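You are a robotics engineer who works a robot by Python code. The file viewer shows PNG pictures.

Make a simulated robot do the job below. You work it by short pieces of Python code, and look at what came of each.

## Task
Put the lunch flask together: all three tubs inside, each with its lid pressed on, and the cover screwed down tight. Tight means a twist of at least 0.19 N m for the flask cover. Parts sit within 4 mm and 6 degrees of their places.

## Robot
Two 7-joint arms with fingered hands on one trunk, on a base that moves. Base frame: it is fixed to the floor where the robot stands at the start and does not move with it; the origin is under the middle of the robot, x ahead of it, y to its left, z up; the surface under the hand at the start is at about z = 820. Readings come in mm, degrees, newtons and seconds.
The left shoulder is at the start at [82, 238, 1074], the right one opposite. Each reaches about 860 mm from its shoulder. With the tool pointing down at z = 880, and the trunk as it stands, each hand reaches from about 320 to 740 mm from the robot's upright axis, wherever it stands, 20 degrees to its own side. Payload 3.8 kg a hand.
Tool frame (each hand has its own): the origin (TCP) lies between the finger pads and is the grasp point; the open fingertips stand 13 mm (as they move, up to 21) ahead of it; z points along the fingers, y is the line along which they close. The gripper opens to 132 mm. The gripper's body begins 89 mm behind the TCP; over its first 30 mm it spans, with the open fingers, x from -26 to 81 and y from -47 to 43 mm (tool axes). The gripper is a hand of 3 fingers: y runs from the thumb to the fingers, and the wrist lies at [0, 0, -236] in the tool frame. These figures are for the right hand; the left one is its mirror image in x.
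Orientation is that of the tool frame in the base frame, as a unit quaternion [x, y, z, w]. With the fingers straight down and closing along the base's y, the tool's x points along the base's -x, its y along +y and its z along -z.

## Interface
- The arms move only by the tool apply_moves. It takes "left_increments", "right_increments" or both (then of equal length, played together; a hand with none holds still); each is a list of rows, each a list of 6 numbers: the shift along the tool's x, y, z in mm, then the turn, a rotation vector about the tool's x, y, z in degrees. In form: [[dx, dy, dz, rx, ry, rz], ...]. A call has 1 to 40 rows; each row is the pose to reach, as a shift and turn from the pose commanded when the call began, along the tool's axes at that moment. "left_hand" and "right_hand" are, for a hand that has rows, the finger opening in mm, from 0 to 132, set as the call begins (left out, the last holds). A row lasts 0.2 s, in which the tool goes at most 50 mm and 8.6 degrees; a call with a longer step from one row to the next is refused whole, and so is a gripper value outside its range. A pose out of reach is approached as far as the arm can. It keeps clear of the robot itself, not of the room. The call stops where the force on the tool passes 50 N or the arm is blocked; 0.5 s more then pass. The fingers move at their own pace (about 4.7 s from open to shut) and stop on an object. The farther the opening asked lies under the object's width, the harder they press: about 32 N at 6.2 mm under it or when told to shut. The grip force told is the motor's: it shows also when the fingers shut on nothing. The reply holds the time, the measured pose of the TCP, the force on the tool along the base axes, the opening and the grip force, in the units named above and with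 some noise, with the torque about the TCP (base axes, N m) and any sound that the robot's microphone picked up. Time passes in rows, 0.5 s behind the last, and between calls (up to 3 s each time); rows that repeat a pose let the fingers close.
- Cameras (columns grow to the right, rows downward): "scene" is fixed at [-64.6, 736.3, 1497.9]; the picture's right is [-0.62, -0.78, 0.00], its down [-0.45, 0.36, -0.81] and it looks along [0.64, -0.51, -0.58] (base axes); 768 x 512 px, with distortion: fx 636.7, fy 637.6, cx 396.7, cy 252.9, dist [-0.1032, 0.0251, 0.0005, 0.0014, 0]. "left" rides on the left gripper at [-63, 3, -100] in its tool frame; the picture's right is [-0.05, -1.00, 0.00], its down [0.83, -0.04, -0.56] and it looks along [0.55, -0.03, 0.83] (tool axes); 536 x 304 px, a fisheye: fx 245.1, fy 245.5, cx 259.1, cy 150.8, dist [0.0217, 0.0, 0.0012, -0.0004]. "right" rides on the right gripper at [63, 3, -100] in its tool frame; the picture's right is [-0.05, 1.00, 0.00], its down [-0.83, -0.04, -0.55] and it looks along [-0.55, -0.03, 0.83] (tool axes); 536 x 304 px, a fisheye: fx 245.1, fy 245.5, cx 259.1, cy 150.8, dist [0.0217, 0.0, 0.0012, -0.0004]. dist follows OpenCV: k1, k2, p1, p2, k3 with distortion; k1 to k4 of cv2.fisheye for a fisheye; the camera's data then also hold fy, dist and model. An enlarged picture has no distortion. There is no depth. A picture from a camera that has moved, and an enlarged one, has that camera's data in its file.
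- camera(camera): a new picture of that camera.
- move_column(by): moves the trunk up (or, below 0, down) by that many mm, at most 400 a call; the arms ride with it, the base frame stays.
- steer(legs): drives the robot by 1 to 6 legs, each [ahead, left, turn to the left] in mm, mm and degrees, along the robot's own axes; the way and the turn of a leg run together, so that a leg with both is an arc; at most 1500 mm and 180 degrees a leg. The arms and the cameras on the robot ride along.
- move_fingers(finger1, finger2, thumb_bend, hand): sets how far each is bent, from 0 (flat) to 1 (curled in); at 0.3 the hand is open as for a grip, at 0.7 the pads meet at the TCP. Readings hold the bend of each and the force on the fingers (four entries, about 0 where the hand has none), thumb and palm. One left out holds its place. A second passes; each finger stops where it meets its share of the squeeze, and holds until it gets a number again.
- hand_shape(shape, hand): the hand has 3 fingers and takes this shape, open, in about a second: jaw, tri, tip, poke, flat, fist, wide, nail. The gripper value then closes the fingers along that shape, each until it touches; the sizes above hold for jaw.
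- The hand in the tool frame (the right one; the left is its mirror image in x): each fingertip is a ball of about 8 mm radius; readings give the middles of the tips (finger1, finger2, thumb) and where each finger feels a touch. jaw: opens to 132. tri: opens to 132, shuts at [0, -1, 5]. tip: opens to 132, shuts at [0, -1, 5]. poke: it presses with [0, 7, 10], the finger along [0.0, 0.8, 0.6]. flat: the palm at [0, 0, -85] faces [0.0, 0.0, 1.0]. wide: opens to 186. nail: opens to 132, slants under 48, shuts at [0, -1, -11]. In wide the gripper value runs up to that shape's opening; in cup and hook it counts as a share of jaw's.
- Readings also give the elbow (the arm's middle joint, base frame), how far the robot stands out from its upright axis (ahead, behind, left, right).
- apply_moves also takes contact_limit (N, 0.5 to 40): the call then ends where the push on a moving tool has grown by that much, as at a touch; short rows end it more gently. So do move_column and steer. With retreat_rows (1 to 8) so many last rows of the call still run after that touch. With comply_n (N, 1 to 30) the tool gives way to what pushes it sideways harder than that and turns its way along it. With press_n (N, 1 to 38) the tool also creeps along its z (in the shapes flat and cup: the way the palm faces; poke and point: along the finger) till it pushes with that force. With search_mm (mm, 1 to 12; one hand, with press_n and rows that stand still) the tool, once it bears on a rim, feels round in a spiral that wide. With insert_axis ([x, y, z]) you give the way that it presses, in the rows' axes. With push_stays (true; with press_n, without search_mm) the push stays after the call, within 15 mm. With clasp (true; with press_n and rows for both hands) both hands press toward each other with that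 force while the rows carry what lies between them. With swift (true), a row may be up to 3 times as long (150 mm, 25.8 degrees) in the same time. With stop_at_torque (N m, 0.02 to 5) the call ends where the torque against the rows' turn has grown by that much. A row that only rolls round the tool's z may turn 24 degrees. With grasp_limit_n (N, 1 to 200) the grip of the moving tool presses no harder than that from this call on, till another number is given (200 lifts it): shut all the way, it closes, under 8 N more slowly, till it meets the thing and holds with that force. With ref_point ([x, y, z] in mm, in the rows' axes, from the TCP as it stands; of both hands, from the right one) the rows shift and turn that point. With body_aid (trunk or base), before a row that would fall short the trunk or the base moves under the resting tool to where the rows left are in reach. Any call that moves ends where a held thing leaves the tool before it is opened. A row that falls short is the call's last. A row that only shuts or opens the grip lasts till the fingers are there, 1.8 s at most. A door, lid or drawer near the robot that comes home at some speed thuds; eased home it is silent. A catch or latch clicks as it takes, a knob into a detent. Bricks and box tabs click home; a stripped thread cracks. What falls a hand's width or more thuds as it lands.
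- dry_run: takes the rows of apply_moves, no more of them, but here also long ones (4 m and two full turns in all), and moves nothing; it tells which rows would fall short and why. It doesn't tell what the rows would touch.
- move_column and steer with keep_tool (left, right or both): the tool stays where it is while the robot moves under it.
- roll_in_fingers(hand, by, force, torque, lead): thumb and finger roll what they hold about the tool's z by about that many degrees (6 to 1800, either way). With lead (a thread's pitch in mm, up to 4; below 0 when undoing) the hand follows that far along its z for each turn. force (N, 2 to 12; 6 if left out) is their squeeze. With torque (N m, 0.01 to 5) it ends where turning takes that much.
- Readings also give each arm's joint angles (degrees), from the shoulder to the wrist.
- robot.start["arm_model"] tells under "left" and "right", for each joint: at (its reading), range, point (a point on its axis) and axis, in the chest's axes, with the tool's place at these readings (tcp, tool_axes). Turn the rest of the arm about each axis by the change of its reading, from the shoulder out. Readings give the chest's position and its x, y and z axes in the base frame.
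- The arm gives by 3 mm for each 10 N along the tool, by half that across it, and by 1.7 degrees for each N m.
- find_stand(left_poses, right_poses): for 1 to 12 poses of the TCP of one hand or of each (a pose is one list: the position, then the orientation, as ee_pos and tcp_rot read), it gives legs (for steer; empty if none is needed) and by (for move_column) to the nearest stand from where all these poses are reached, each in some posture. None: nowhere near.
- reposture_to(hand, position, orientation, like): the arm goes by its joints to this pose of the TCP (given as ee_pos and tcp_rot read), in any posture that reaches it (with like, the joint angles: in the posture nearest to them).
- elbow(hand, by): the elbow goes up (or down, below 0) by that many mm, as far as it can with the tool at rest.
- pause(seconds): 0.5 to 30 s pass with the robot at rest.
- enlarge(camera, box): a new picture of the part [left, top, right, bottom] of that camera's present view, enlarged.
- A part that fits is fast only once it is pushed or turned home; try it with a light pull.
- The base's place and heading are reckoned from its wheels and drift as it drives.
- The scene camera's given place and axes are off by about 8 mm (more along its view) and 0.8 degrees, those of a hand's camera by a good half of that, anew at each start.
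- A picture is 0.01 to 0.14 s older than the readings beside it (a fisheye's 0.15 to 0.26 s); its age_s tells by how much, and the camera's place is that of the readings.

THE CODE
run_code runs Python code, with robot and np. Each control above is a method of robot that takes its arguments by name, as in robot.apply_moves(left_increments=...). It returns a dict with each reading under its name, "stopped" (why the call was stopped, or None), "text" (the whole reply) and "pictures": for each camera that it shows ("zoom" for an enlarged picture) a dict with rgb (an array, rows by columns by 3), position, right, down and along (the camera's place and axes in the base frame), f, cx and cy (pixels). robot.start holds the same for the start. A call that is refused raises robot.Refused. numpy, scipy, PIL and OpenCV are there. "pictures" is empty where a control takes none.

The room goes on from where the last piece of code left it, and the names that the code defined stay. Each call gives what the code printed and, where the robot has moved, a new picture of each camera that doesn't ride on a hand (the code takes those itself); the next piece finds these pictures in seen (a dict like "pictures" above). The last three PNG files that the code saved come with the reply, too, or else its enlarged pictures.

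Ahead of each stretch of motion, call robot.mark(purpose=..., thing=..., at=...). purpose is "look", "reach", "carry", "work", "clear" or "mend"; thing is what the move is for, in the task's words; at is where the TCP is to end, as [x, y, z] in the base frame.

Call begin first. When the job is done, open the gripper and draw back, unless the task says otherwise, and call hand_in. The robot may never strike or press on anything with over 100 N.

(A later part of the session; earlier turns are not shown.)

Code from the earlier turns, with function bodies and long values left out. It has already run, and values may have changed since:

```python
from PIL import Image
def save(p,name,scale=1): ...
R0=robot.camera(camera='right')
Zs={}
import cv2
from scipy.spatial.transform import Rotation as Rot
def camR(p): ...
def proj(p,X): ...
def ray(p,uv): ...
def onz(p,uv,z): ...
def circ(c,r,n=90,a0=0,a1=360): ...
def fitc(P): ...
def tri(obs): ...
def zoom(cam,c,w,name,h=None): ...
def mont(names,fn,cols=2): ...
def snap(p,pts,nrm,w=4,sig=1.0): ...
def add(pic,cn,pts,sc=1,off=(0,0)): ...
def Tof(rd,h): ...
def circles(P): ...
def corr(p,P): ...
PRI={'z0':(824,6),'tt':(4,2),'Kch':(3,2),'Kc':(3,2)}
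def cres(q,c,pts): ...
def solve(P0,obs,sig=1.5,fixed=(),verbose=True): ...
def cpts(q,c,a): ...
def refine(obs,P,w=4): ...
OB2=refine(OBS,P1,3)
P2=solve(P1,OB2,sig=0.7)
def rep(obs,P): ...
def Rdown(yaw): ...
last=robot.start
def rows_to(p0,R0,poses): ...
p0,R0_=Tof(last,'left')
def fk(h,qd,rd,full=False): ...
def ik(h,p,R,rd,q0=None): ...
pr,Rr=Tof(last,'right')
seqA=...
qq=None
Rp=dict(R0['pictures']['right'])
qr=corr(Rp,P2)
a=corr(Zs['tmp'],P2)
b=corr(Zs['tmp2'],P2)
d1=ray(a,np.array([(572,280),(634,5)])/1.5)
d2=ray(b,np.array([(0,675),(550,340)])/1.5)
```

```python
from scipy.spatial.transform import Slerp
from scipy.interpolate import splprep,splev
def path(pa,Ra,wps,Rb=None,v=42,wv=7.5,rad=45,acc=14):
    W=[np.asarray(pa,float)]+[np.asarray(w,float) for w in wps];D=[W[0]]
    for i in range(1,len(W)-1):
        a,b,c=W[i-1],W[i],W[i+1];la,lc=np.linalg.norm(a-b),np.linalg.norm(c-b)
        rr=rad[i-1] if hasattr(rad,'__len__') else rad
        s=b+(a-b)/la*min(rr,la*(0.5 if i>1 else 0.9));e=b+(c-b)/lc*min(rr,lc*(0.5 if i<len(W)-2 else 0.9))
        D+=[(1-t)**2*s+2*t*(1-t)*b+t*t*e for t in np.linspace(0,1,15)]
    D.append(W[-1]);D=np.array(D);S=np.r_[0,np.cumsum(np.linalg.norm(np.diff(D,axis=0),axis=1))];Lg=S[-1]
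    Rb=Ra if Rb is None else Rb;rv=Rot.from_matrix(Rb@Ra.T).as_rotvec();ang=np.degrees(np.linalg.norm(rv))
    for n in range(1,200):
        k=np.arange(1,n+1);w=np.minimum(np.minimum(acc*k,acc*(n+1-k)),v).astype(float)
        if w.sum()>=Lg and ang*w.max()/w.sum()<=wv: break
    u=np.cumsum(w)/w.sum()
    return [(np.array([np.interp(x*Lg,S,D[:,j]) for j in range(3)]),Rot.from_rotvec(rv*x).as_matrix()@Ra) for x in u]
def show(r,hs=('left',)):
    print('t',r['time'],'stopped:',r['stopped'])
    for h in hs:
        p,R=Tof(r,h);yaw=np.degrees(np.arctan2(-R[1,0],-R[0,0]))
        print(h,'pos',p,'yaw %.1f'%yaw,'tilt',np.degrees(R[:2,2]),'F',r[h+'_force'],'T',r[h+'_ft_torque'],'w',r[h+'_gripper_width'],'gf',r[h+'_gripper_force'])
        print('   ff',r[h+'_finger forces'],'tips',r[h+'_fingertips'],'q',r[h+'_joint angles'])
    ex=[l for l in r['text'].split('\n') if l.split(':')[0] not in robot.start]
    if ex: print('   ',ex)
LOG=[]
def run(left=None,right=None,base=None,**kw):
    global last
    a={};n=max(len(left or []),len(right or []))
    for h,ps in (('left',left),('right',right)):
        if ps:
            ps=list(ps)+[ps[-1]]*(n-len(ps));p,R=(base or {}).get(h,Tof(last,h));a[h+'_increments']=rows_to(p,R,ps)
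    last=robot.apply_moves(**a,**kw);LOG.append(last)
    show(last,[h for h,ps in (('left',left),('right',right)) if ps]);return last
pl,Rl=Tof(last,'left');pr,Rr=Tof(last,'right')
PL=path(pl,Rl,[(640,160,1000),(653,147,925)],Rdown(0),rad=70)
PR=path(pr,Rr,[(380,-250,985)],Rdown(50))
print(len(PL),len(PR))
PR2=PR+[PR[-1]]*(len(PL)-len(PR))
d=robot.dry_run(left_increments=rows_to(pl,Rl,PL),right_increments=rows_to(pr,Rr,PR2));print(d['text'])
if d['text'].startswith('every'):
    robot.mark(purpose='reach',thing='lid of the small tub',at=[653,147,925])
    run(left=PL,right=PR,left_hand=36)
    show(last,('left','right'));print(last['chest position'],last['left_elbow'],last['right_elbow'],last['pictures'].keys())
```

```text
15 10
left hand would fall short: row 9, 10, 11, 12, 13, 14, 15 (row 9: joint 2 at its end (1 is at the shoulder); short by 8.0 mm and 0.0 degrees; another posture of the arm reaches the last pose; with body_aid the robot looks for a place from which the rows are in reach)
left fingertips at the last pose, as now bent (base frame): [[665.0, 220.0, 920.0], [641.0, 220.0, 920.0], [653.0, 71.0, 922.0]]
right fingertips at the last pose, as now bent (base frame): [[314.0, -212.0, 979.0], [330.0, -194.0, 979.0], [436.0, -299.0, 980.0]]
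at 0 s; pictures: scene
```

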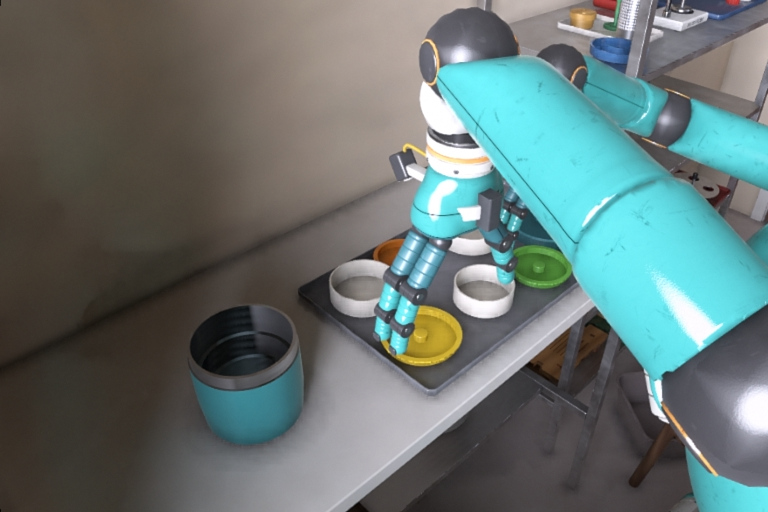

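```python
for via in [None,(600,180,980),(450,250,1090),(420,220,1100),(450,220,1060),(400,260,1117),(500,200,1080),(500,350,1000),(480,400,1050),(450,300,980),(400,250,1000)]:
    PL=path(pl,Rl,([via] if via else [])+[(653,147,925)],Rdown(0),rad=200)
    PR2=PR+[PR[-1]]*(len(PL)-len(PR))
    d=robot.dry_run(left_increments=rows_to(pl,Rl,PL),right_increments=rows_to(pr,Rr,PR2));print(via,len(PL),d['text'].split('\n')[0][:150])
```

```text
None 14 every row is in reach
(600, 180, 980) 14 every row is in reach
(450, 250, 1090) 15 left hand would fall short: row 10, 11, 12, 13, 14, 15 (row 10: joint 2 at its end (1 is at the shoulder); short by 35.0 mm and 0.0 degrees; another p
(420, 220, 1100) 15 left hand would fall short: row 10, 11, 12, 13, 14, 15 (row 10: joint 2 at its end (1 is at the shoulder); short by 42.0 mm and 0.0 degrees; another p
(450, 220, 1060) 15 left hand would fall short: row 10, 11, 12, 13, 14, 15 (row 10: joint 2 at its end (1 is at the shoulder); short by 29.0 mm and 0.0 degrees; another p
(400, 260, 1117) 15 left hand would fall short: row 10, 11, 12, 13, 14, 15 (row 10: joint 2 at its end (1 is at the shoulder); short by 37.0 mm and 0.0 degrees; another p
(500, 200, 1080) 15 left hand would fall short: row 9, 10, 11, 12, 13, 14, 15 (row 9: joint 2 at its end (1 is at the shoulder); short by 7.0 mm and 0.0 degrees; another 
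(500, 350, 1000) 15 every row is in reach
(480, 400, 1050) 15 every row is in reach
(450, 300, 980) 15 every row is in reach
(400, 250, 1000) 15 every row is in reach
at 0 s; pictures: scene
```

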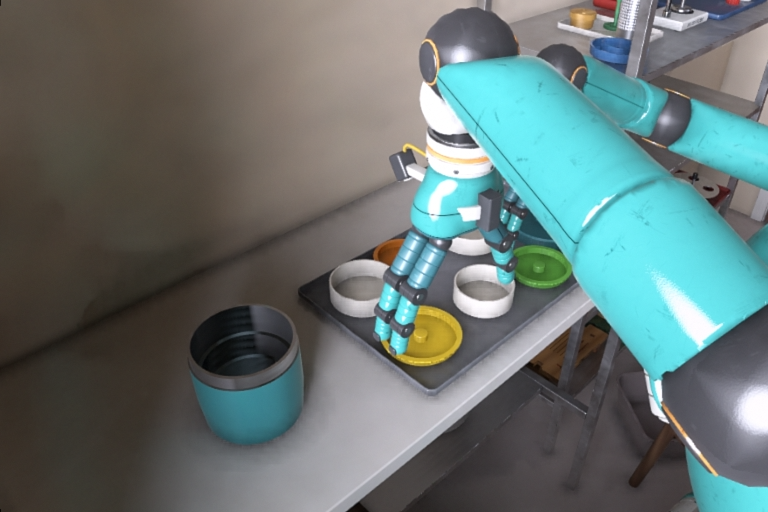

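```python
PL=path(pl,Rl,[(470,305,1000),(653,147,925)],Rdown(0),rad=200)
PR2=PR+[PR[-1]]*(len(PL)-len(PR))
d=robot.dry_run(left_increments=rows_to(pl,Rl,PL),right_increments=rows_to(pr,Rr,PR2));print(d['text'].split('\n')[0])
if d['text'].startswith('every'):
    robot.mark(purpose='reach',thing='lid of the small tub',at=[653,147,925])
    run(left=PL,right=PR,left_hand=36)
    print(last['chest position'],last['left_elbow'],last['right_elbow'],last['pictures'].keys())
    def shot(cam,name):
        p=robot.camera(camera=cam)['pictures'][cam];p['cam']=cam;Zs[name]=p;return p
    save(shot('left','l1'),'a.png',2);save(shot('right','r1'),'b.png',2)
```

```text
every row is in reach
t 3.8 stopped: None
left pos [653.5 145.7 925.3] yaw -0.1 tilt [0.   0.23] F [-0.9, -0.7, 0.6] T [0.02, 0.0, 0.0] w 35.2 gf 0.0
   ff [0.0, 0.0, 0.1, 0.0, 0.1, 0.0] tips [[-11.9, 26.3, 5.4], [11.3, 25.9, 5.7], [0.1, -26.7, 4.2]] q [114.1, 42.1, -64.9, 54.6, -92.8, 100.1, -52.5]
right pos [ 376.6 -249.5  983.2] yaw 49.9 tilt [-0.06 -0.15] F [0.2, -0.4, 0.5] T [-0.02, 0.01, 0.02] w 131.9 gf 0.1
   ff [0.1, 0.0, 0.1, 0.0, 0.0, 0.0] tips [[12.0, 74.7, 4.0], [-12.2, 74.1, 4.9], [0.0, -74.3, 3.7]] q [105.4, 90.2, -51.6, 128.7, 113.2, -100.1, -72.1]
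    ["left joints allow a turn about the tool's z of: [120.0, -220.0]", "right joints allow a turn about the tool's z of: [240.0, -100.0]"]
[39.5, 0.6, 1079.3] [399.9, 302.0, 1112.3] [241.7, -510.6, 1159.5] dict_keys([])
at 4 s; pictures: scene, a.png, b.png
```

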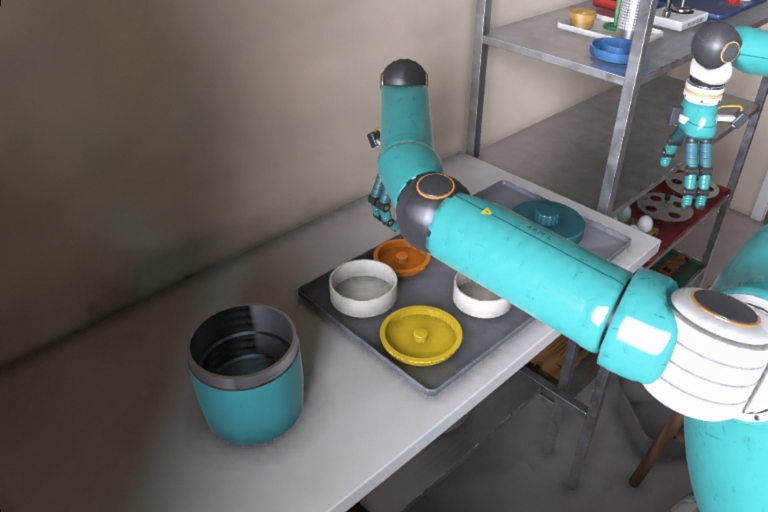

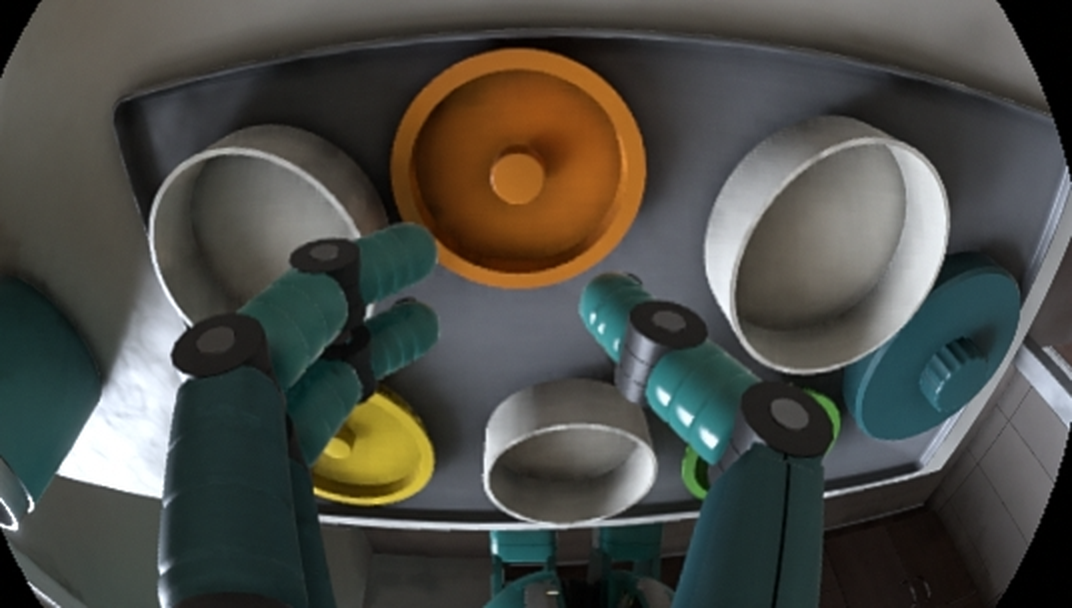

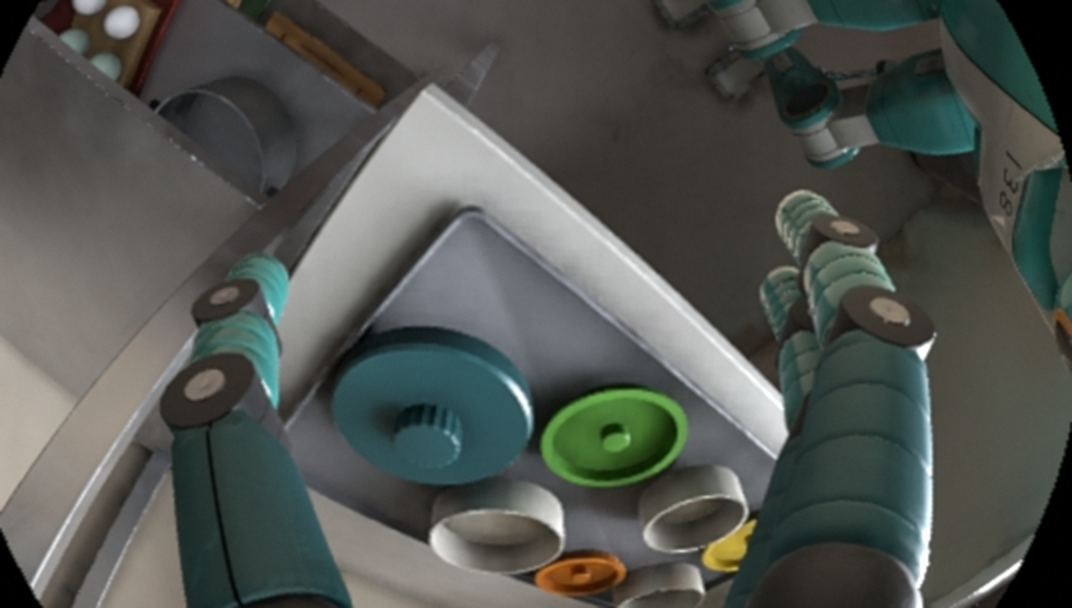

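```python
def zobj(view,cs,name,P,mg=8):
    p=Zs[view];q=corr(p,P);u=np.vstack([proj(q,circ(c[:3],c[3])) for c in cs]);h,w=p['rgb'].shape[:2]
    b=[max(0,u[:,0].min()-mg),max(0,u[:,1].min()-mg),min(w,u[:,0].max()+mg),min(h,u[:,1].max()+mg)]
    z=robot.enlarge(camera=p['cam'],box=[int(round(v)) for v in b])['pictures']['zoom'];z['cam']=p['cam'];z['view']=view;Zs[name]=z;return z
C=circles(P2);shot('scene','s1')
for v,obs in (('l1','OABCYK'),('r1','KGABO'),('s1','OYCK')):
    for o in obs: zobj(v,[C[o+'_top'],C[o+'_bot']],v+o,P2,mg=8 if v!='s1' else 14)
print([Zs['l1'+o]['position'] for o in 'OABCYK'],Zs['l1']['position'])
def overlay(name,P,cns=None,extra=[]):
    q=corr(Zs[name],P);I=np.ascontiguousarray(np.asarray(q['rgb']).astype(np.uint8)).copy();C=circles(P)
    for c in [C[k] for k in (cns if cns is not None else C)]+list(extra):
        X=circ(c[:3],c[3],60)
        if np.any((X-q['position'])@q['along']<=0): continue
        for u in proj(q,X):
            if 0<=u[0]<I.shape[1] and 0<=u[1]<I.shape[0]: cv2.circle(I,(int(round(u[0]*16)),int(round(u[1]*16))),14,(255,0,0),-1,cv2.LINE_AA,4)
    return I
OBS_r=[['l1',cn,(np.array(p,float)+.5)/2-.5] for cn,p in [('O_top',[(391,170),(520,48),(647,165),(520,289)]),('B_top',[(733,290),(800,165),(870,137),(949,225),(815,374)]),('A_top',[(484,478),(570,423),(657,465),(570,524)]),('C_top',[(150,235),(230,147),(330,190)])]]
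P3=solve(P2,OB2+OBS_r,sig=0.7,fixed=[k for k in P2 if not k.startswith('left')])
mont([overlay('l1'+o,P3) for o in 'OABCYK'],'a.png',3);mont([overlay('r1'+o,P3) for o in 'KGABO'],'b.png',3);mont([overlay('s1'+o,P3) for o in 'OYCK'],'c.png',2)
```

```text
[array([ 716.2,  146.8, 1025.2]), array([ 716.2,  146.8, 1025.2]), array([ 716.2,  146.8, 1025.2]), array([ 716.2,  146.8, 1025.2]), array([ 716.2,  146.8, 1025.2]), array([ 716.2,  146.8, 1025.2])] [ 716.2  146.8 1025.2]
cost 269.68115700883214 left0=-0.04(0.2) left1=-0.10(0.2) left2=0.46(0.2) left3=-2.93(1.0) left4=-3.19(0.8) left5=-0.05(0.5)
at 4 s; pictures: a.png, b.png, c.png
```

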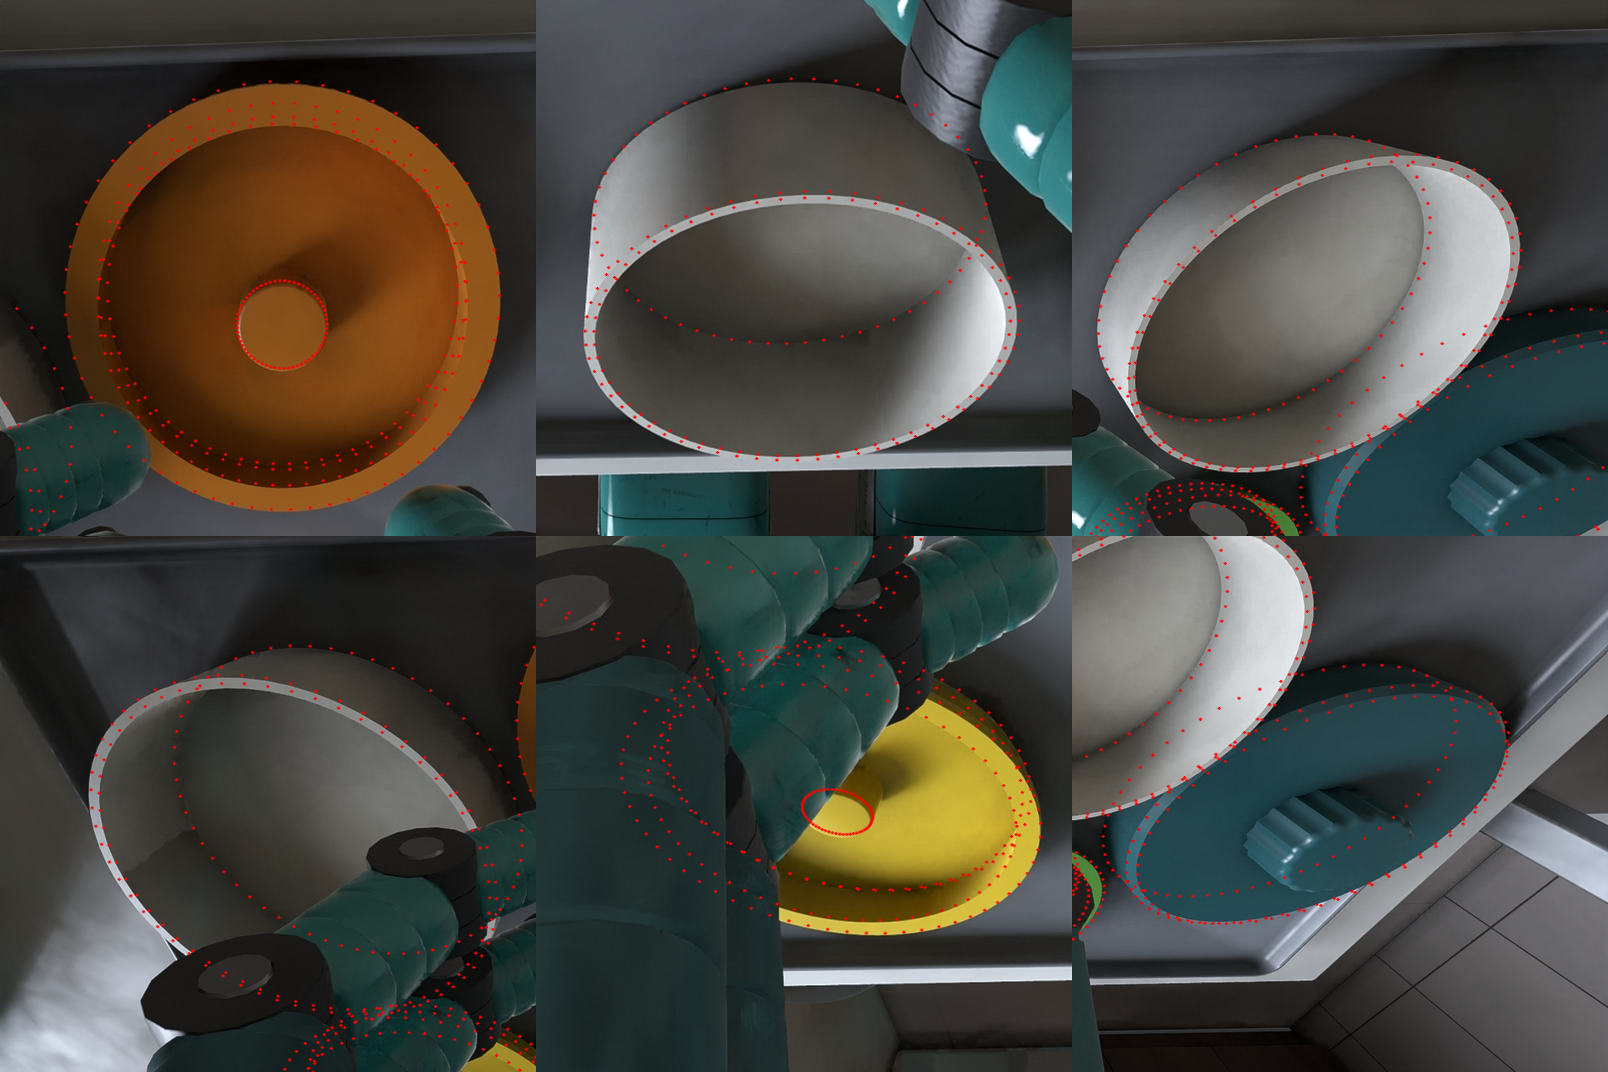

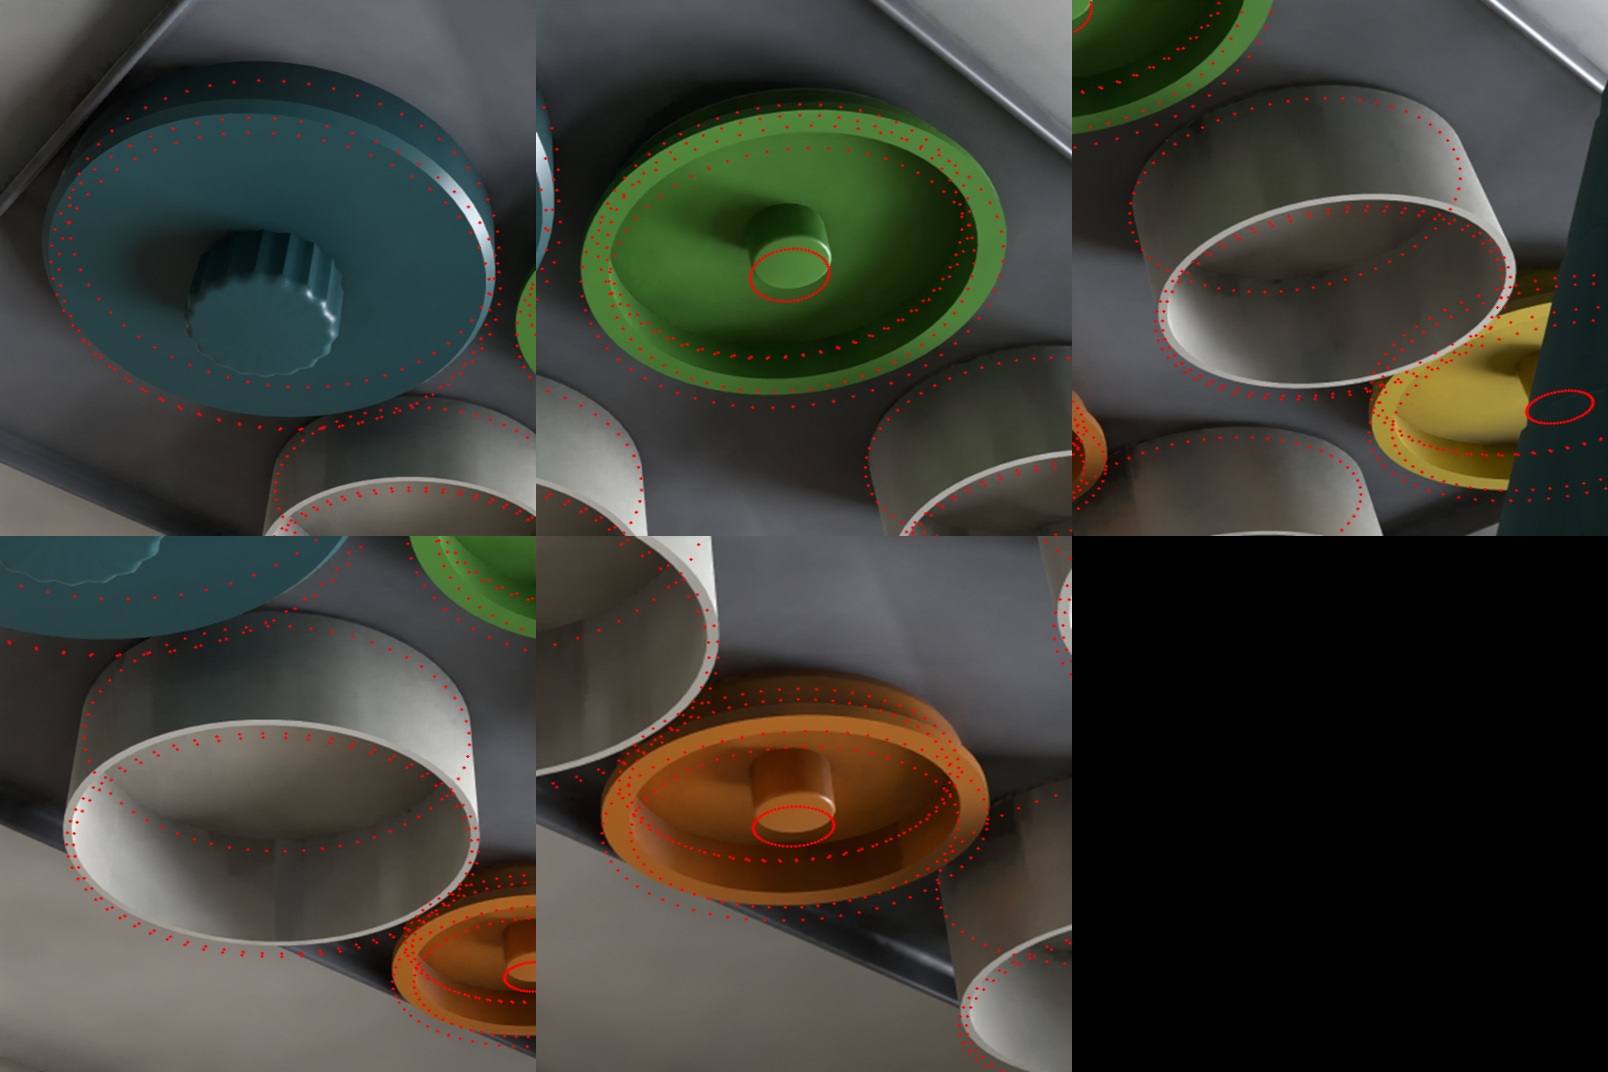

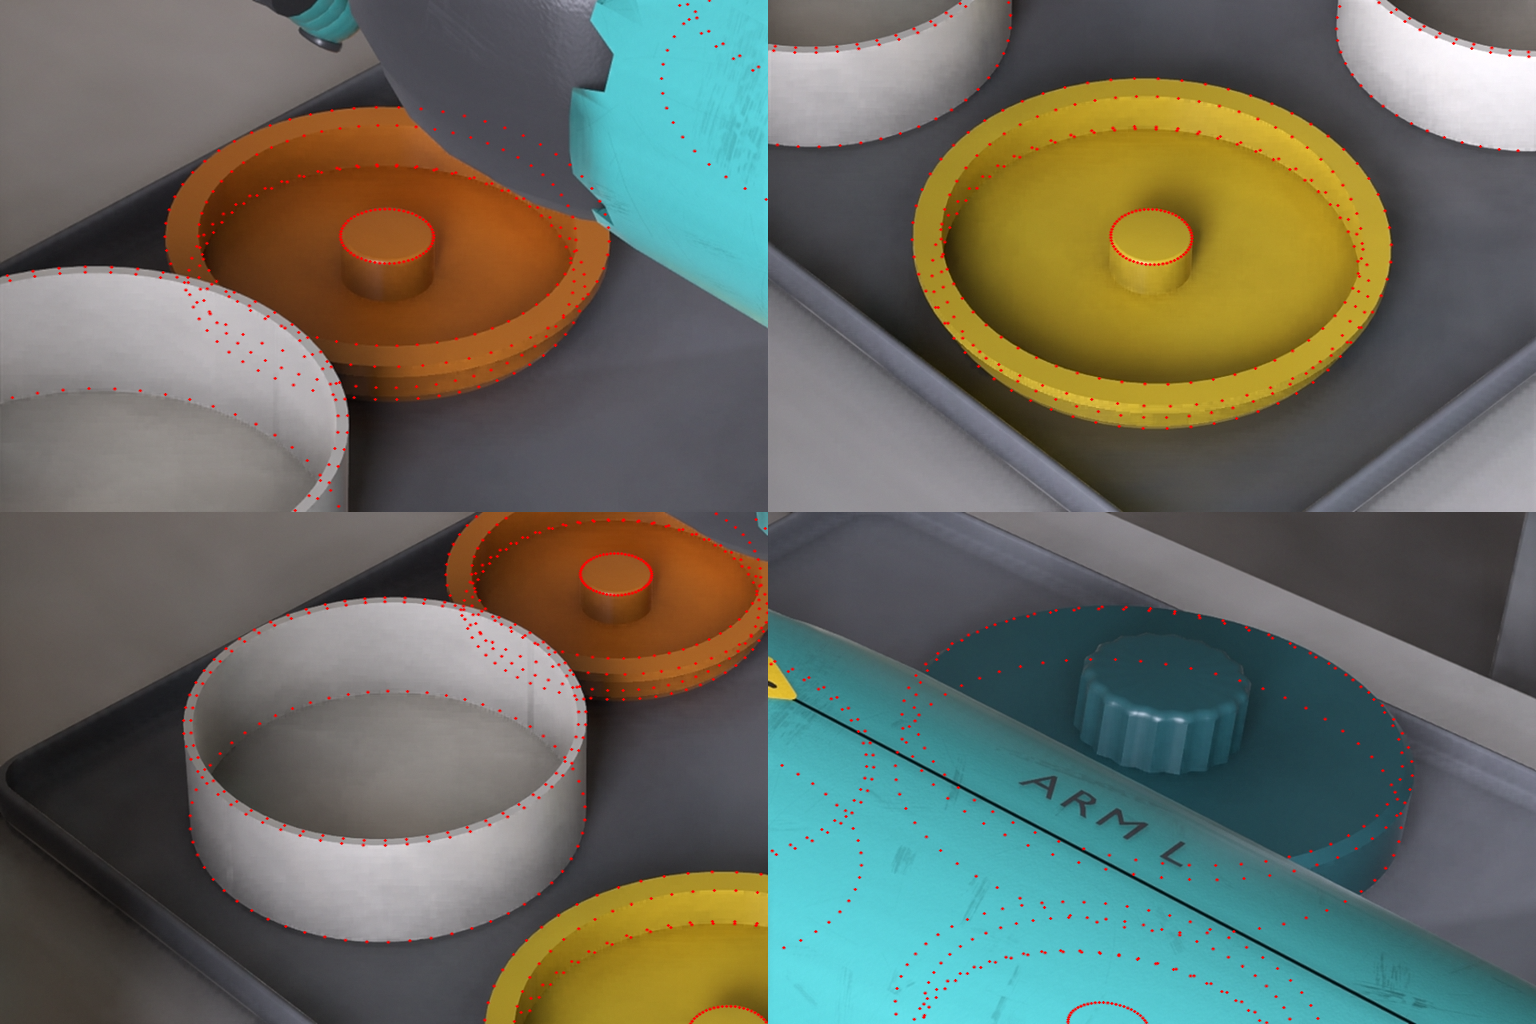

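```python
OBS=[]
add('r1G','G_top',[(581,265),(640,165),(800,109),(940,143),(1006,235),(950,338),(775,395),(640,355)],off=(536,0))
add('r1A','A_top',[(1158,312),(1230,230),(1380,194),(1480,218),(1516,270),(1440,358),(1300,388),(1190,360)],off=(1072,0))
add('r1B','B_top',[(63,830),(130,748),(270,719),(410,750),(480,835),(410,917),(275,946),(130,912)],off=(0,536))
add('r1O','O_top',[(601,820),(680,740),(810,714),(940,745),(989,800),(900,885),(780,906),(650,875)],off=(536,536))
add('r1K','K_top',[(110,152),(245,113),(380,150),(485,275)])
add('r1K','K_bot',[(140,88),(255,61),(380,90)])
P3=solve(P3,OB2+OBS_r+OBS,sig=0.7)
for n in Zs:
    if n.startswith('r_'): Zs[n]['view']='r0'
def corr(p,P):
    c=p['cam']; R=camR(p); d=np.array([P[c+str(k)] for k in range(6)])
    v=p.get('view')
    if v and v+'_0' in P: d=d+np.array([P[v+'_%d'%k] for k in range(6)])
    R2=Rot.from_rotvec(np.radians(d[:3])).as_matrix()@R
    q=dict(p); q['right'],q['down'],q['along']=R2; q['position']=np.asarray(p['position'])+R.T@d[3:]
    return q
def addview(P,v):
    for k in range(6): P[v+'_%d'%k]=0.;PRI[v+'_%d'%k]=(0,0.06 if k<3 else 0.35)
def auto(pic,cn,P,w=3,n=48,near=None,thr=2.0,C=None):
    q=corr(Zs[pic],P);c=(C or circles(P))[cn];a=np.linspace(0,2*np.pi,n,endpoint=False)
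    if near is None and cn.endswith('_bot'): near=50
    if near:
        a0=np.arctan2(q['position'][1]-c[1],q['position'][0]-c[0])+(np.pi if near<0 else 0);a=a0+np.radians(np.linspace(-abs(near),abs(near),n//2))
    u,nn=cpts(q,c,a);h,wd=q['rgb'].shape[:2];ok=(u[:,0]>w+1)&(u[:,0]<wd-w-2)&(u[:,1]>w+1)&(u[:,1]<h-w-2)
    if ok.sum()<5: return []
    u,nn,a=u[ok],nn[ok],a[ok];s,st=snap(q,u,nn,w);d=np.sum((s-u)*nn,1);g=st>thr
    if g.sum()<6: return []
    A=np.c_[np.ones_like(a),np.cos(a),np.sin(a)];rs=np.random.RandomState(0);best=None;idx=np.where(g)[0]
    for it in range(150):
        j=rs.choice(idx,3,replace=False);x=np.linalg.lstsq(A[j],d[j],rcond=None)[0];inl=g&(np.abs(A@x-d)<0.7)
        if np.abs(x).max()<2*w and (best is None or inl.sum()>best.sum()): best=inl
    return [[pic,cn,s[best]]] if best is not None and best.sum()>=6 else []
def cls(o): return {'A':['top','in','bot'],'G':['top','in'],'K':['top','bot']}['A' if o in 'ABC' else 'G' if o in 'GYO' else 'K']
P3['tw']=2.0
for v in ('r0','r1','l1'): addview(P3,v)
def allobs(P,w):
    O=[]
    for v,obs in (('l1','OABCYK'),('r1','KGABO'),('s1','OYCK')):
        for o in obs:
            for s in cls(o): O+=auto(v+o,o+'_'+s,P,w)
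    for pic,o in (('r_grn','G'),('r_tubA','A'),('r_tubB','B'),('r_org','O'),('r_yel','Y'),('r_tubC','C'),('s_tubA','A'),('s_grn','G')):
        for s in cls(o): O+=auto(pic,o+'_'+s,P,w)
    return O
OBk=[o for o in OB2 if o[1][0]=='F' or o[1].split('_')[1] in('knob','flo','ch') or o[1] in ('G_bot','Y_bot')]
OB3=allobs(P3,4);P4=solve(P3,OB3+OBk,sig=0.7,verbose=False)
OB3=allobs(P4,2.5);P4=solve(P4,OB3+OBk,sig=0.5);rep(OB3,P4)
```

```text
cost 341.4167784626282 Ax=488.56(1.6) Ay=103.61(1.5) Ar=50.25(0.3) Bx=637.29(0.8) By=-8.68(0.8) Br=62.12(0.3) Cx=619.34(1.4) Cy=257.01(2.1) Cr=56.19(0.3) Gx=483.17(1.4) Gy=-32.18(1.0) Gr=57.85(0.3) Yx=478.39(1.9) Yy=249.71(2.2) Yr=63.92(0.3) Ox=656.08(1.1) Oy=143.97(1.6) Or=51.76(0.3) Kx=566.76(0.9) Ky=-148.30(0.5) Kr=75.83(0.4) Kch=3.79(0.2) Kh=20.61(0.2) Kc=2.35(0.2) z0=823.50(2.8) th=34.34(0.2) lh=13.22(0.1) lw=7.74(0.1) kr=10.87(0.1) kh=12.12(0.1) lf=1.28(0.1) lp=5.07(0.1) Fx=522.86(3.0) Fy=518.57(3.5) Fz=946.28(3.1) Fri=65.91(0.4) Fro=70.05(0.4) Frs=73.19(0.4) Fs=18.25(0.2) F1=47.39(0.3) F2=86.65(0.5) Fr1=59.88(0.4) Fr2=53.80(0.4) Frb=68.73(0.5) tt=4.00(2.0) scene0=0.08(0.0) scene1=-0.26(0.1) scene2=0.24(0.1) scene3=-0.78(3.5) scene4=-8.05(2.6) scene5=-8.26(6.8) right0=-0.30(0.0) right1=0.12(0.1) right2=-0.15(0.1) right3=-2.13(1.4) right4=-0.83(2.0) right5=0.59(2.8) left0=-0.04(0.2) left1=-0.14(0.2) left2=0.32(0.2) left3=-0.07(1.7) left4=-5.36(1.9) left5=-2.50(2.3)
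cost 280.47732062296734 Ax=488.43(1.5) Ay=103.54(1.4) Ar=50.09(0.2) Bx=636.76(0.9) By=-8.54(0.9) Br=62.09(0.3) Cx=618.86(1.4) Cy=256.27(2.0) Cr=56.05(0.3) Gx=483.07(1.4) Gy=-31.92(1.0) Gr=57.61(0.3) Yx=478.43(1.8) Yy=249.03(2.0) Yr=63.64(0.3) Ox=655.33(1.1) Oy=143.50(1.5) Or=51.59(0.2) Kx=566.60(1.0) Ky=-148.58(0.8) Kr=75.89(0.4) Kch=3.91(0.1) Kh=19.95(0.1) Kc=2.43(0.1) z0=824.46(2.7) th=34.13(0.2) lh=13.06(0.1) lw=7.62(0.0) kr=10.86(0.1) kh=11.85(0.1) lf=1.02(0.1) lp=4.75(0.1) Fx=522.59(2.9) Fy=517.14(3.3) Fz=946.85(3.1) Fri=65.69(0.4) Fro=69.80(0.4) Frs=72.95(0.4) Fs=18.18(0.1) F1=47.22(0.3) F2=86.35(0.5) Fr1=59.68(0.3) Fr2=53.61(0.3) Frb=68.45(0.5) tt=4.00(2.0) scene0=0.08(0.0) scene1=-0.26(0.1) scene2=0.23(0.1) scene3=-0.13(3.4) scene4=-8.54(2.5) scene5=-5.24(6.4) right0=-0.25(0.1) right1=0.15(0.1) right2=-0.16(0.1) right3=-1.63(1.4) right4=-0.56(2.0) right5=1.04(2.7) left0=-0.00(0.1) left1=-0.26(0.1) left2=0.27(0.1) left3=-0.11(1.5) left4=-5.28(1.8) left5=-2.07(2.2) tw=2.59(0.0) r0_0=-0.09(0.1) r0_1=0.04(0.1) r0_2=-0.02(0.0) r0_3=-0.06(0.4) r0_4=0.10(0.4) r0_5=-0.31(0.4) r1_0=0.06(0.1) r1_1=-0.03(0.1) r1_2=0.01(0.0) r1_3=0.03(0.3) r1_4=-0.11(0.4) r1_5=0.33(0.4) l1_0=-0.00(0.1) l1_1=-0.01(0.1) l1_2=0.01(0.1) l1_3=-0.00(0.3) l1_4=-0.04(0.4) l1_5=-0.01(0.3)
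[('l1O', 'O_top', -0.0, 0.3), ('l1O', 'O_in', -0.0, 0.2), ('l1A', 'A_top', 0.0, 0.1), ('l1A', 'A_in', 0.0, 0.1), ('l1A', 'A_bot', 0.1, 0.1), ('l1B', 'B_top', -0.0, 0.2), ('l1B', 'B_in', 0.0, 0.2), ('l1B', 'B_bot', 0.0, 0.1), ('l1C', 'C_top', -0.1, 0.1), ('l1C', 'C_in', 0.1, 0.3), ('l1C', 'C_bot', 0.1, 0.4), ('l1Y', 'Y_top', 0.0, 0.4), ('l1Y', 'Y_in', -0.1, 0.5), ('l1K', 'K_top', -0.1, 0.3), ('l1K', 'K_bot', 0.4, 1.5), ('r1K', 'K_top', 0.0, 0.4), ('r1K', 'K_bot', -0.7, 0.6), ('r1G', 'G_top', -0.1, 0.2), ('r1G', 'G_in', 0.0, 0.2), ('r1A', 'A_top', -0.1, 0.1), ('r1A', 'A_in', 0.1, 0.2), ('r1A', 'A_bot', -0.2, 0.4), ('r1B', 'B_top', -0.1, 0.3), ('r1B', 'B_in', -0.0, 0.2), ('r1B', 'B_bot', -0.1, 0.5), ('r1O', 'O_top', 0.0, 0.2), ('r1O', 'O_in', 0.0, 0.2), ('s1O', 'O_top', 0.1, 0.3), ('s1O', 'O_in', 0.1, 0.2), ('s1Y', 'Y_top', 0.2, 0.3), ('s1Y', 'Y_in', 0.1, 0.2), ('s1C', 'C_top', -0.0, 0.2), ('s1C', 'C_in', -0.0, 0.1), ('s1C', 'C_bot', 0.0, 0.2), ('s1K', 'K_top', -0.0, 0.3), ('r_grn', 'G_top', 0.0, 0.2), ('r_grn', 'G_in', -0.0, 0.3), ('r_tubA', 'A_top', -0.2, 0.2), ('r_tubA', 'A_in', -0.1, 0.2), ('r_tubA', 'A_bot', 0.1, 0.2), ('r_tubB', 'B_top', 0.0, 0.2), ('r_tubB', 'B_in', 0.1, 0.2), ('r_tubB', 'B_bot', 0.1, 0.1), ('r_org', 'O_top', -0.1, 0.2), ('r_org', 'O_in', -0.1, 0.2), ('r_yel', 'Y_top', -0.2, 0.2), ('r_yel', 'Y_in', -0.1, 0.3), ('r_tubC', 'C_top', -0.1, 0.2), ('r_tubC', 'C_in', -0.1, 0.2), ('r_tubC', 'C_bot', 0.2, 0.4), ('s_tubA', 'A_top', 0.1, 0.2), ('s_tubA', 'A_in', 0.1, 0.2), ('s_tubA', 'A_bot', -0.0, 0.2), ('s_grn', 'G_top', 0.1, 0.3), ('s_grn', 'G_in', 0.0, 0.1)]
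at 4 s; pictures: none, as the robot has not moved
```

```python
def tipsW(rd,h):
    p,R=Tof(rd,h);return np.array(rd[h+'_fingertips'])@R.T+p
def drawballs(q,X,r=8,I=None,col=(255,0,0)):
    I=np.ascontiguousarray(np.asarray(q['rgb']).astype(np.uint8)).copy() if I is None else I
    for x in X:
        d=x-q['position'];D=np.linalg.norm(d);d/=D;e1=np.cross(d,[0.3,1,0.1]);e1/=np.linalg.norm(e1);e2=np.cross(d,e1)
        a=np.linspace(0,2*np.pi,40)[:,None];pts=x-d*r*r/D+(np.cos(a)*e1+np.sin(a)*e2)*r*np.sqrt(1-(r/D)**2)
        for u in proj(q,np.vstack([pts,x])): cv2.circle(I,(int(round(u[0]*16)),int(round(u[1]*16))),14,col,-1,cv2.LINE_AA,4)
    return I
ims=[]
for nm,h,c,w in (('l1f','left',(195,145),90),('l1t','left',(315,160),70),('r1f','right',(400,125),80),('r1t','right',(128,145),60)):
    z=zoom(h,c,w,nm);z['rd']=last
    I=drawballs(corr(z,P4),tipsW(last,h));I=drawballs(z,tipsW(last,h),I=I,col=(255,255,0));ims.append(I)
mont(ims,'a.png',2)
ims=[]
for nm,h,c,w in (('s1f','left',(385,212),64),('s1r','right',(685,180),100)):
    z=zoom('scene',c,w,nm);z['rd']=last
    ims.append(drawballs(corr(z,P4),tipsW(last,h)))
ims.append(drawballs(corr(Zs['s_yel'],P4),tipsW(robot.start,'left')));ims.append(drawballs(corr(Zs['s_grn'],P4),tipsW(robot.start,'left')))
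mont(ims,'b.png',2)
```

```text
at 4 s; pictures: a.png, b.png
```

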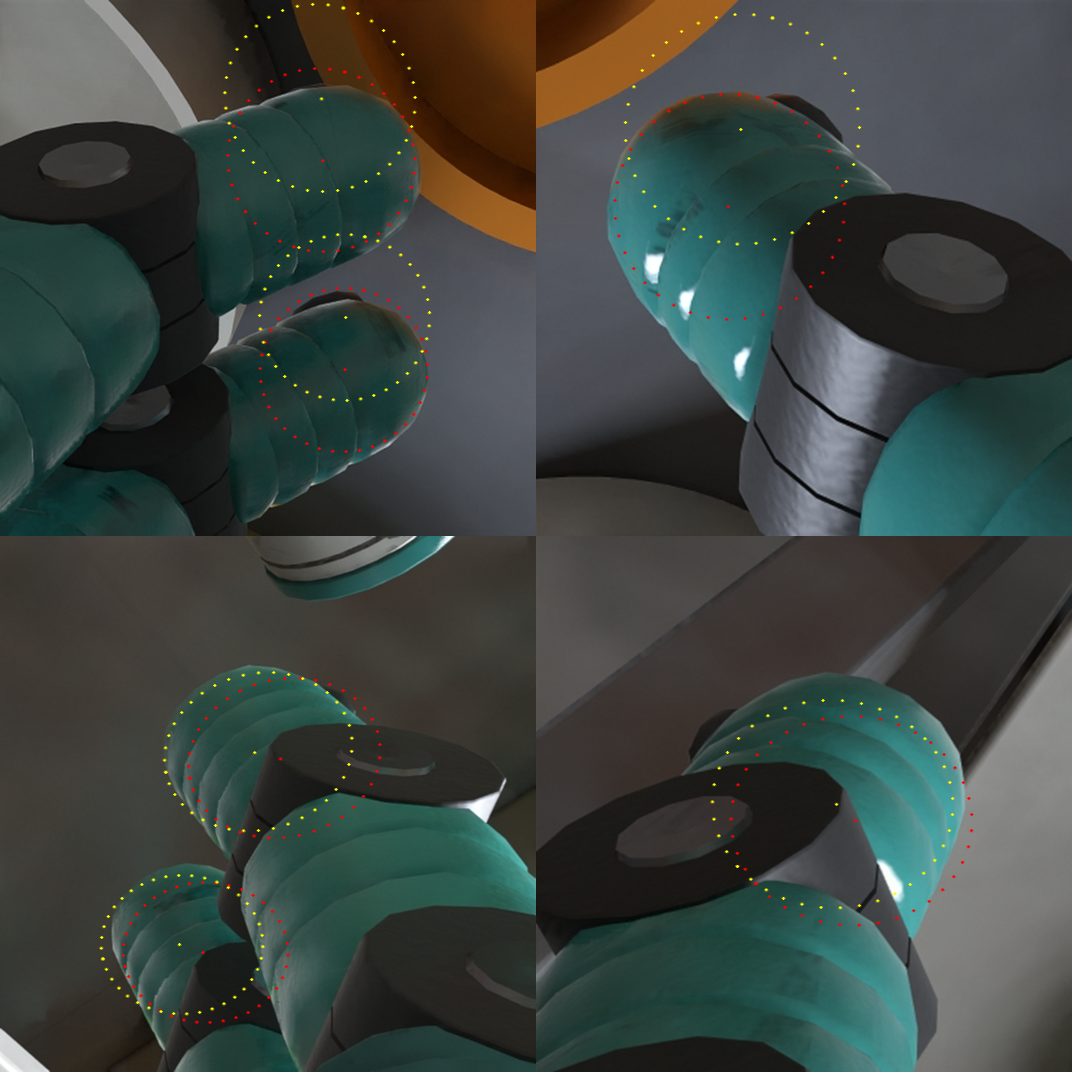

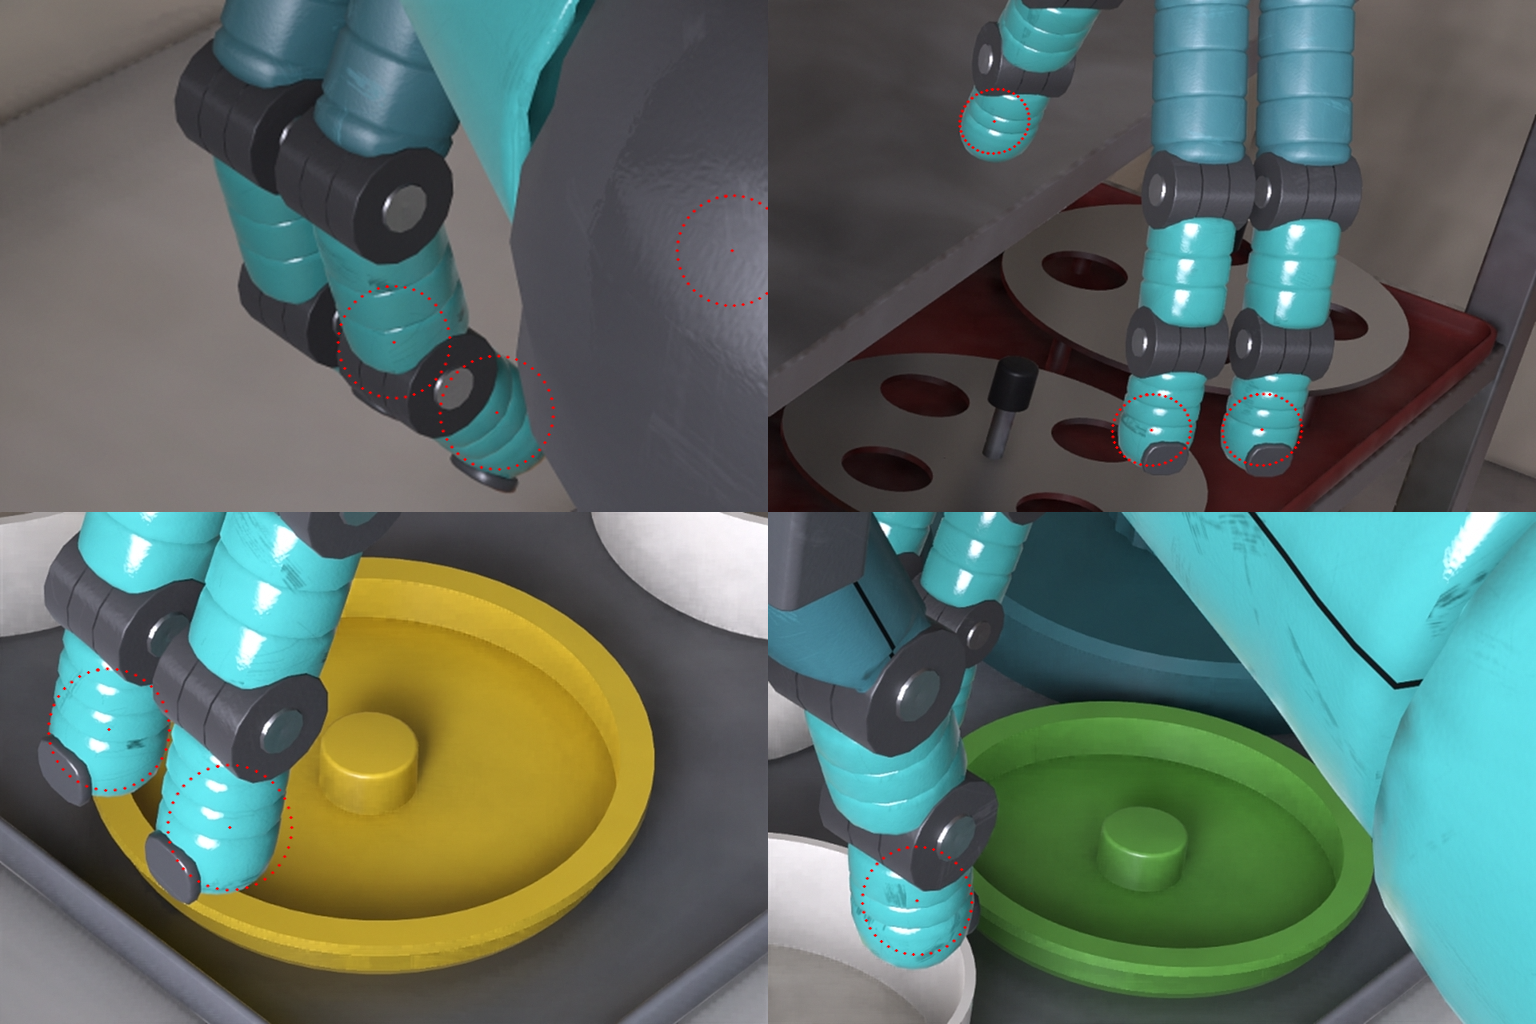

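```python
rd1=last
PT=[('l1f',tipsW(rd1,'left')[0],(330,170),0.7),('l1f',tipsW(rd1,'left')[1],(345,376),0.7),('l1t',tipsW(rd1,'left')[2],(191,210),0.7),
    ('r1f',tipsW(rd1,'right')[0],(255,210),0.8),('r1f',tipsW(rd1,'right')[1],(188,400),0.8),('r1t',tipsW(rd1,'right')[2],(304,256),0.8),
    ('s1r',tipsW(rd1,'right')[2],(230,125),1),('s1r',tipsW(rd1,'right')[1],(386,433),1),('s1r',tipsW(rd1,'right')[0],(495,433),1),
    ('s_yel',tipsW(robot.start,'left')[0],(105,223),1),('s_yel',tipsW(robot.start,'left')[1],(222,320),1),('s_grn',tipsW(robot.start,'left')[2],(142,396),1)]
for n in ('l1f','l1t'): Zs[n]['view']=None
def ptres(P):
    r=[]
    for pic,X,uv,s in PT:
        q=corr(Zs[pic],P);d=ray(q,uv)[0];e=X-q['position'];r.append((e-d*(e@d))/s)
    return np.array(r)
EXTRA=[ptres]
P5=solve(P4,OB3+OBk,sig=0.5);print(ptres(P5))
q=corr(Zs['s1Y'],P5)
I=np.asarray(q['rgb'])[180:320,300:470]
Image.fromarray(I.astype(np.uint8)).resize((1020,840),Image.BICUBIC).save('a.png')
for dz in (0,1,2,11,12,13):
    u=proj(q,circ((P5['Yx'],P5['Yy'],P5['z0']+dz),11));print(dz,((u.min(0)-[300,180]+.5)*6).round(),((u.max(0)-[300,180]+.5)*6).round())
save(Zs['r1O'],'b.png',2)
```

```text
cost 287.9336703088441 Ax=488.84(0.4) Ay=103.78(0.4) Ar=50.05(0.1) Bx=637.09(0.4) By=-8.15(0.4) Br=62.04(0.1) Cx=619.11(0.5) Cy=256.44(0.5) Cr=56.00(0.1) Gx=483.53(0.4) Gy=-31.56(0.4) Gr=57.56(0.1) Yx=478.79(0.4) Yy=249.15(0.5) Yr=63.59(0.1) Ox=655.58(0.5) Oy=143.77(0.4) Or=51.55(0.1) Kx=567.04(0.5) Ky=-148.08(0.4) Kr=75.84(0.1) Kch=3.91(0.1) Kh=19.94(0.1) Kc=2.42(0.1) z0=825.60(0.5) th=34.10(0.1) lh=13.05(0.0) lw=7.61(0.0) kr=10.85(0.0) kh=11.84(0.1) lf=1.03(0.1) lp=4.74(0.1) Fx=522.81(1.8) Fy=517.05(1.0) Fz=947.88(1.7) Fri=65.64(0.2) Fro=69.75(0.2) Frs=72.89(0.3) Fs=18.17(0.1) F1=47.18(0.2) F2=86.28(0.3) Fr1=59.63(0.2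) Fr2=53.58(0.2) Frb=68.41(0.3) tt=4.00(2.0) scene0=0.08(0.0) scene1=-0.24(0.1) scene2=0.24(0.0) scene3=-0.04(1.1) scene4=-9.47(0.5) scene5=-4.97(1.5) right0=-0.23(0.1) right1=0.12(0.1) right2=-0.14(0.1) right3=-1.32(0.5) right4=0.63(0.4) right5=0.46(0.6) left0=-0.02(0.1) left1=-0.27(0.1) left2=0.29(0.1) left3=-0.34(0.4) left4=-5.35(0.4) left5=-3.00(0.6) tw=2.58(0.0) r0_0=-0.11(0.1) r0_1=0.06(0.1) r0_2=-0.02(0.0) r0_3=-0.11(0.3) r0_4=-0.16(0.3) r0_5=-0.22(0.4) r1_0=0.04(0.1) r1_1=-0.01(0.1) r1_2=0.02(0.0) r1_3=-0.36(0.5) r1_4=-0.09(0.3) r1_5=0.60(0.5) l1_0=0.02(0.1) l1_1=-0.00(0.1) l1_2=0.01(0.1) l1_3=-0.05(0.3) l1_4=0.39(0.5) l1_5=-0.01(0.3)
[[ 0.85  0.37 -0.38]
 [ 0.67 -0.44 -0.61]
 [ 0.21 -0.09 -0.12]
 [-1.28  0.93  1.02]
 [-0.34  0.85  0.84]
 [ 0.17  1.63  0.11]
 [ 0.37  0.18 -0.  ]
 [ 0.    0.12 -0.21]
 [-0.23 -0.05 -0.07]
 [-0.45 -0.39 -0.13]
 [-0.84 -0.7  -0.22]
 [-0.76 -0.87  0.26]]
0 [248. 368.] [740. 708.]
1 [248. 352.] [740. 691.]
2 [249. 335.] [741. 675.]
11 [253. 187.] [748. 525.]
12 [254. 170.] [749. 508.]
13 [254. 153.] [750. 492.]
at 4 s; pictures: a.png, b.png
```

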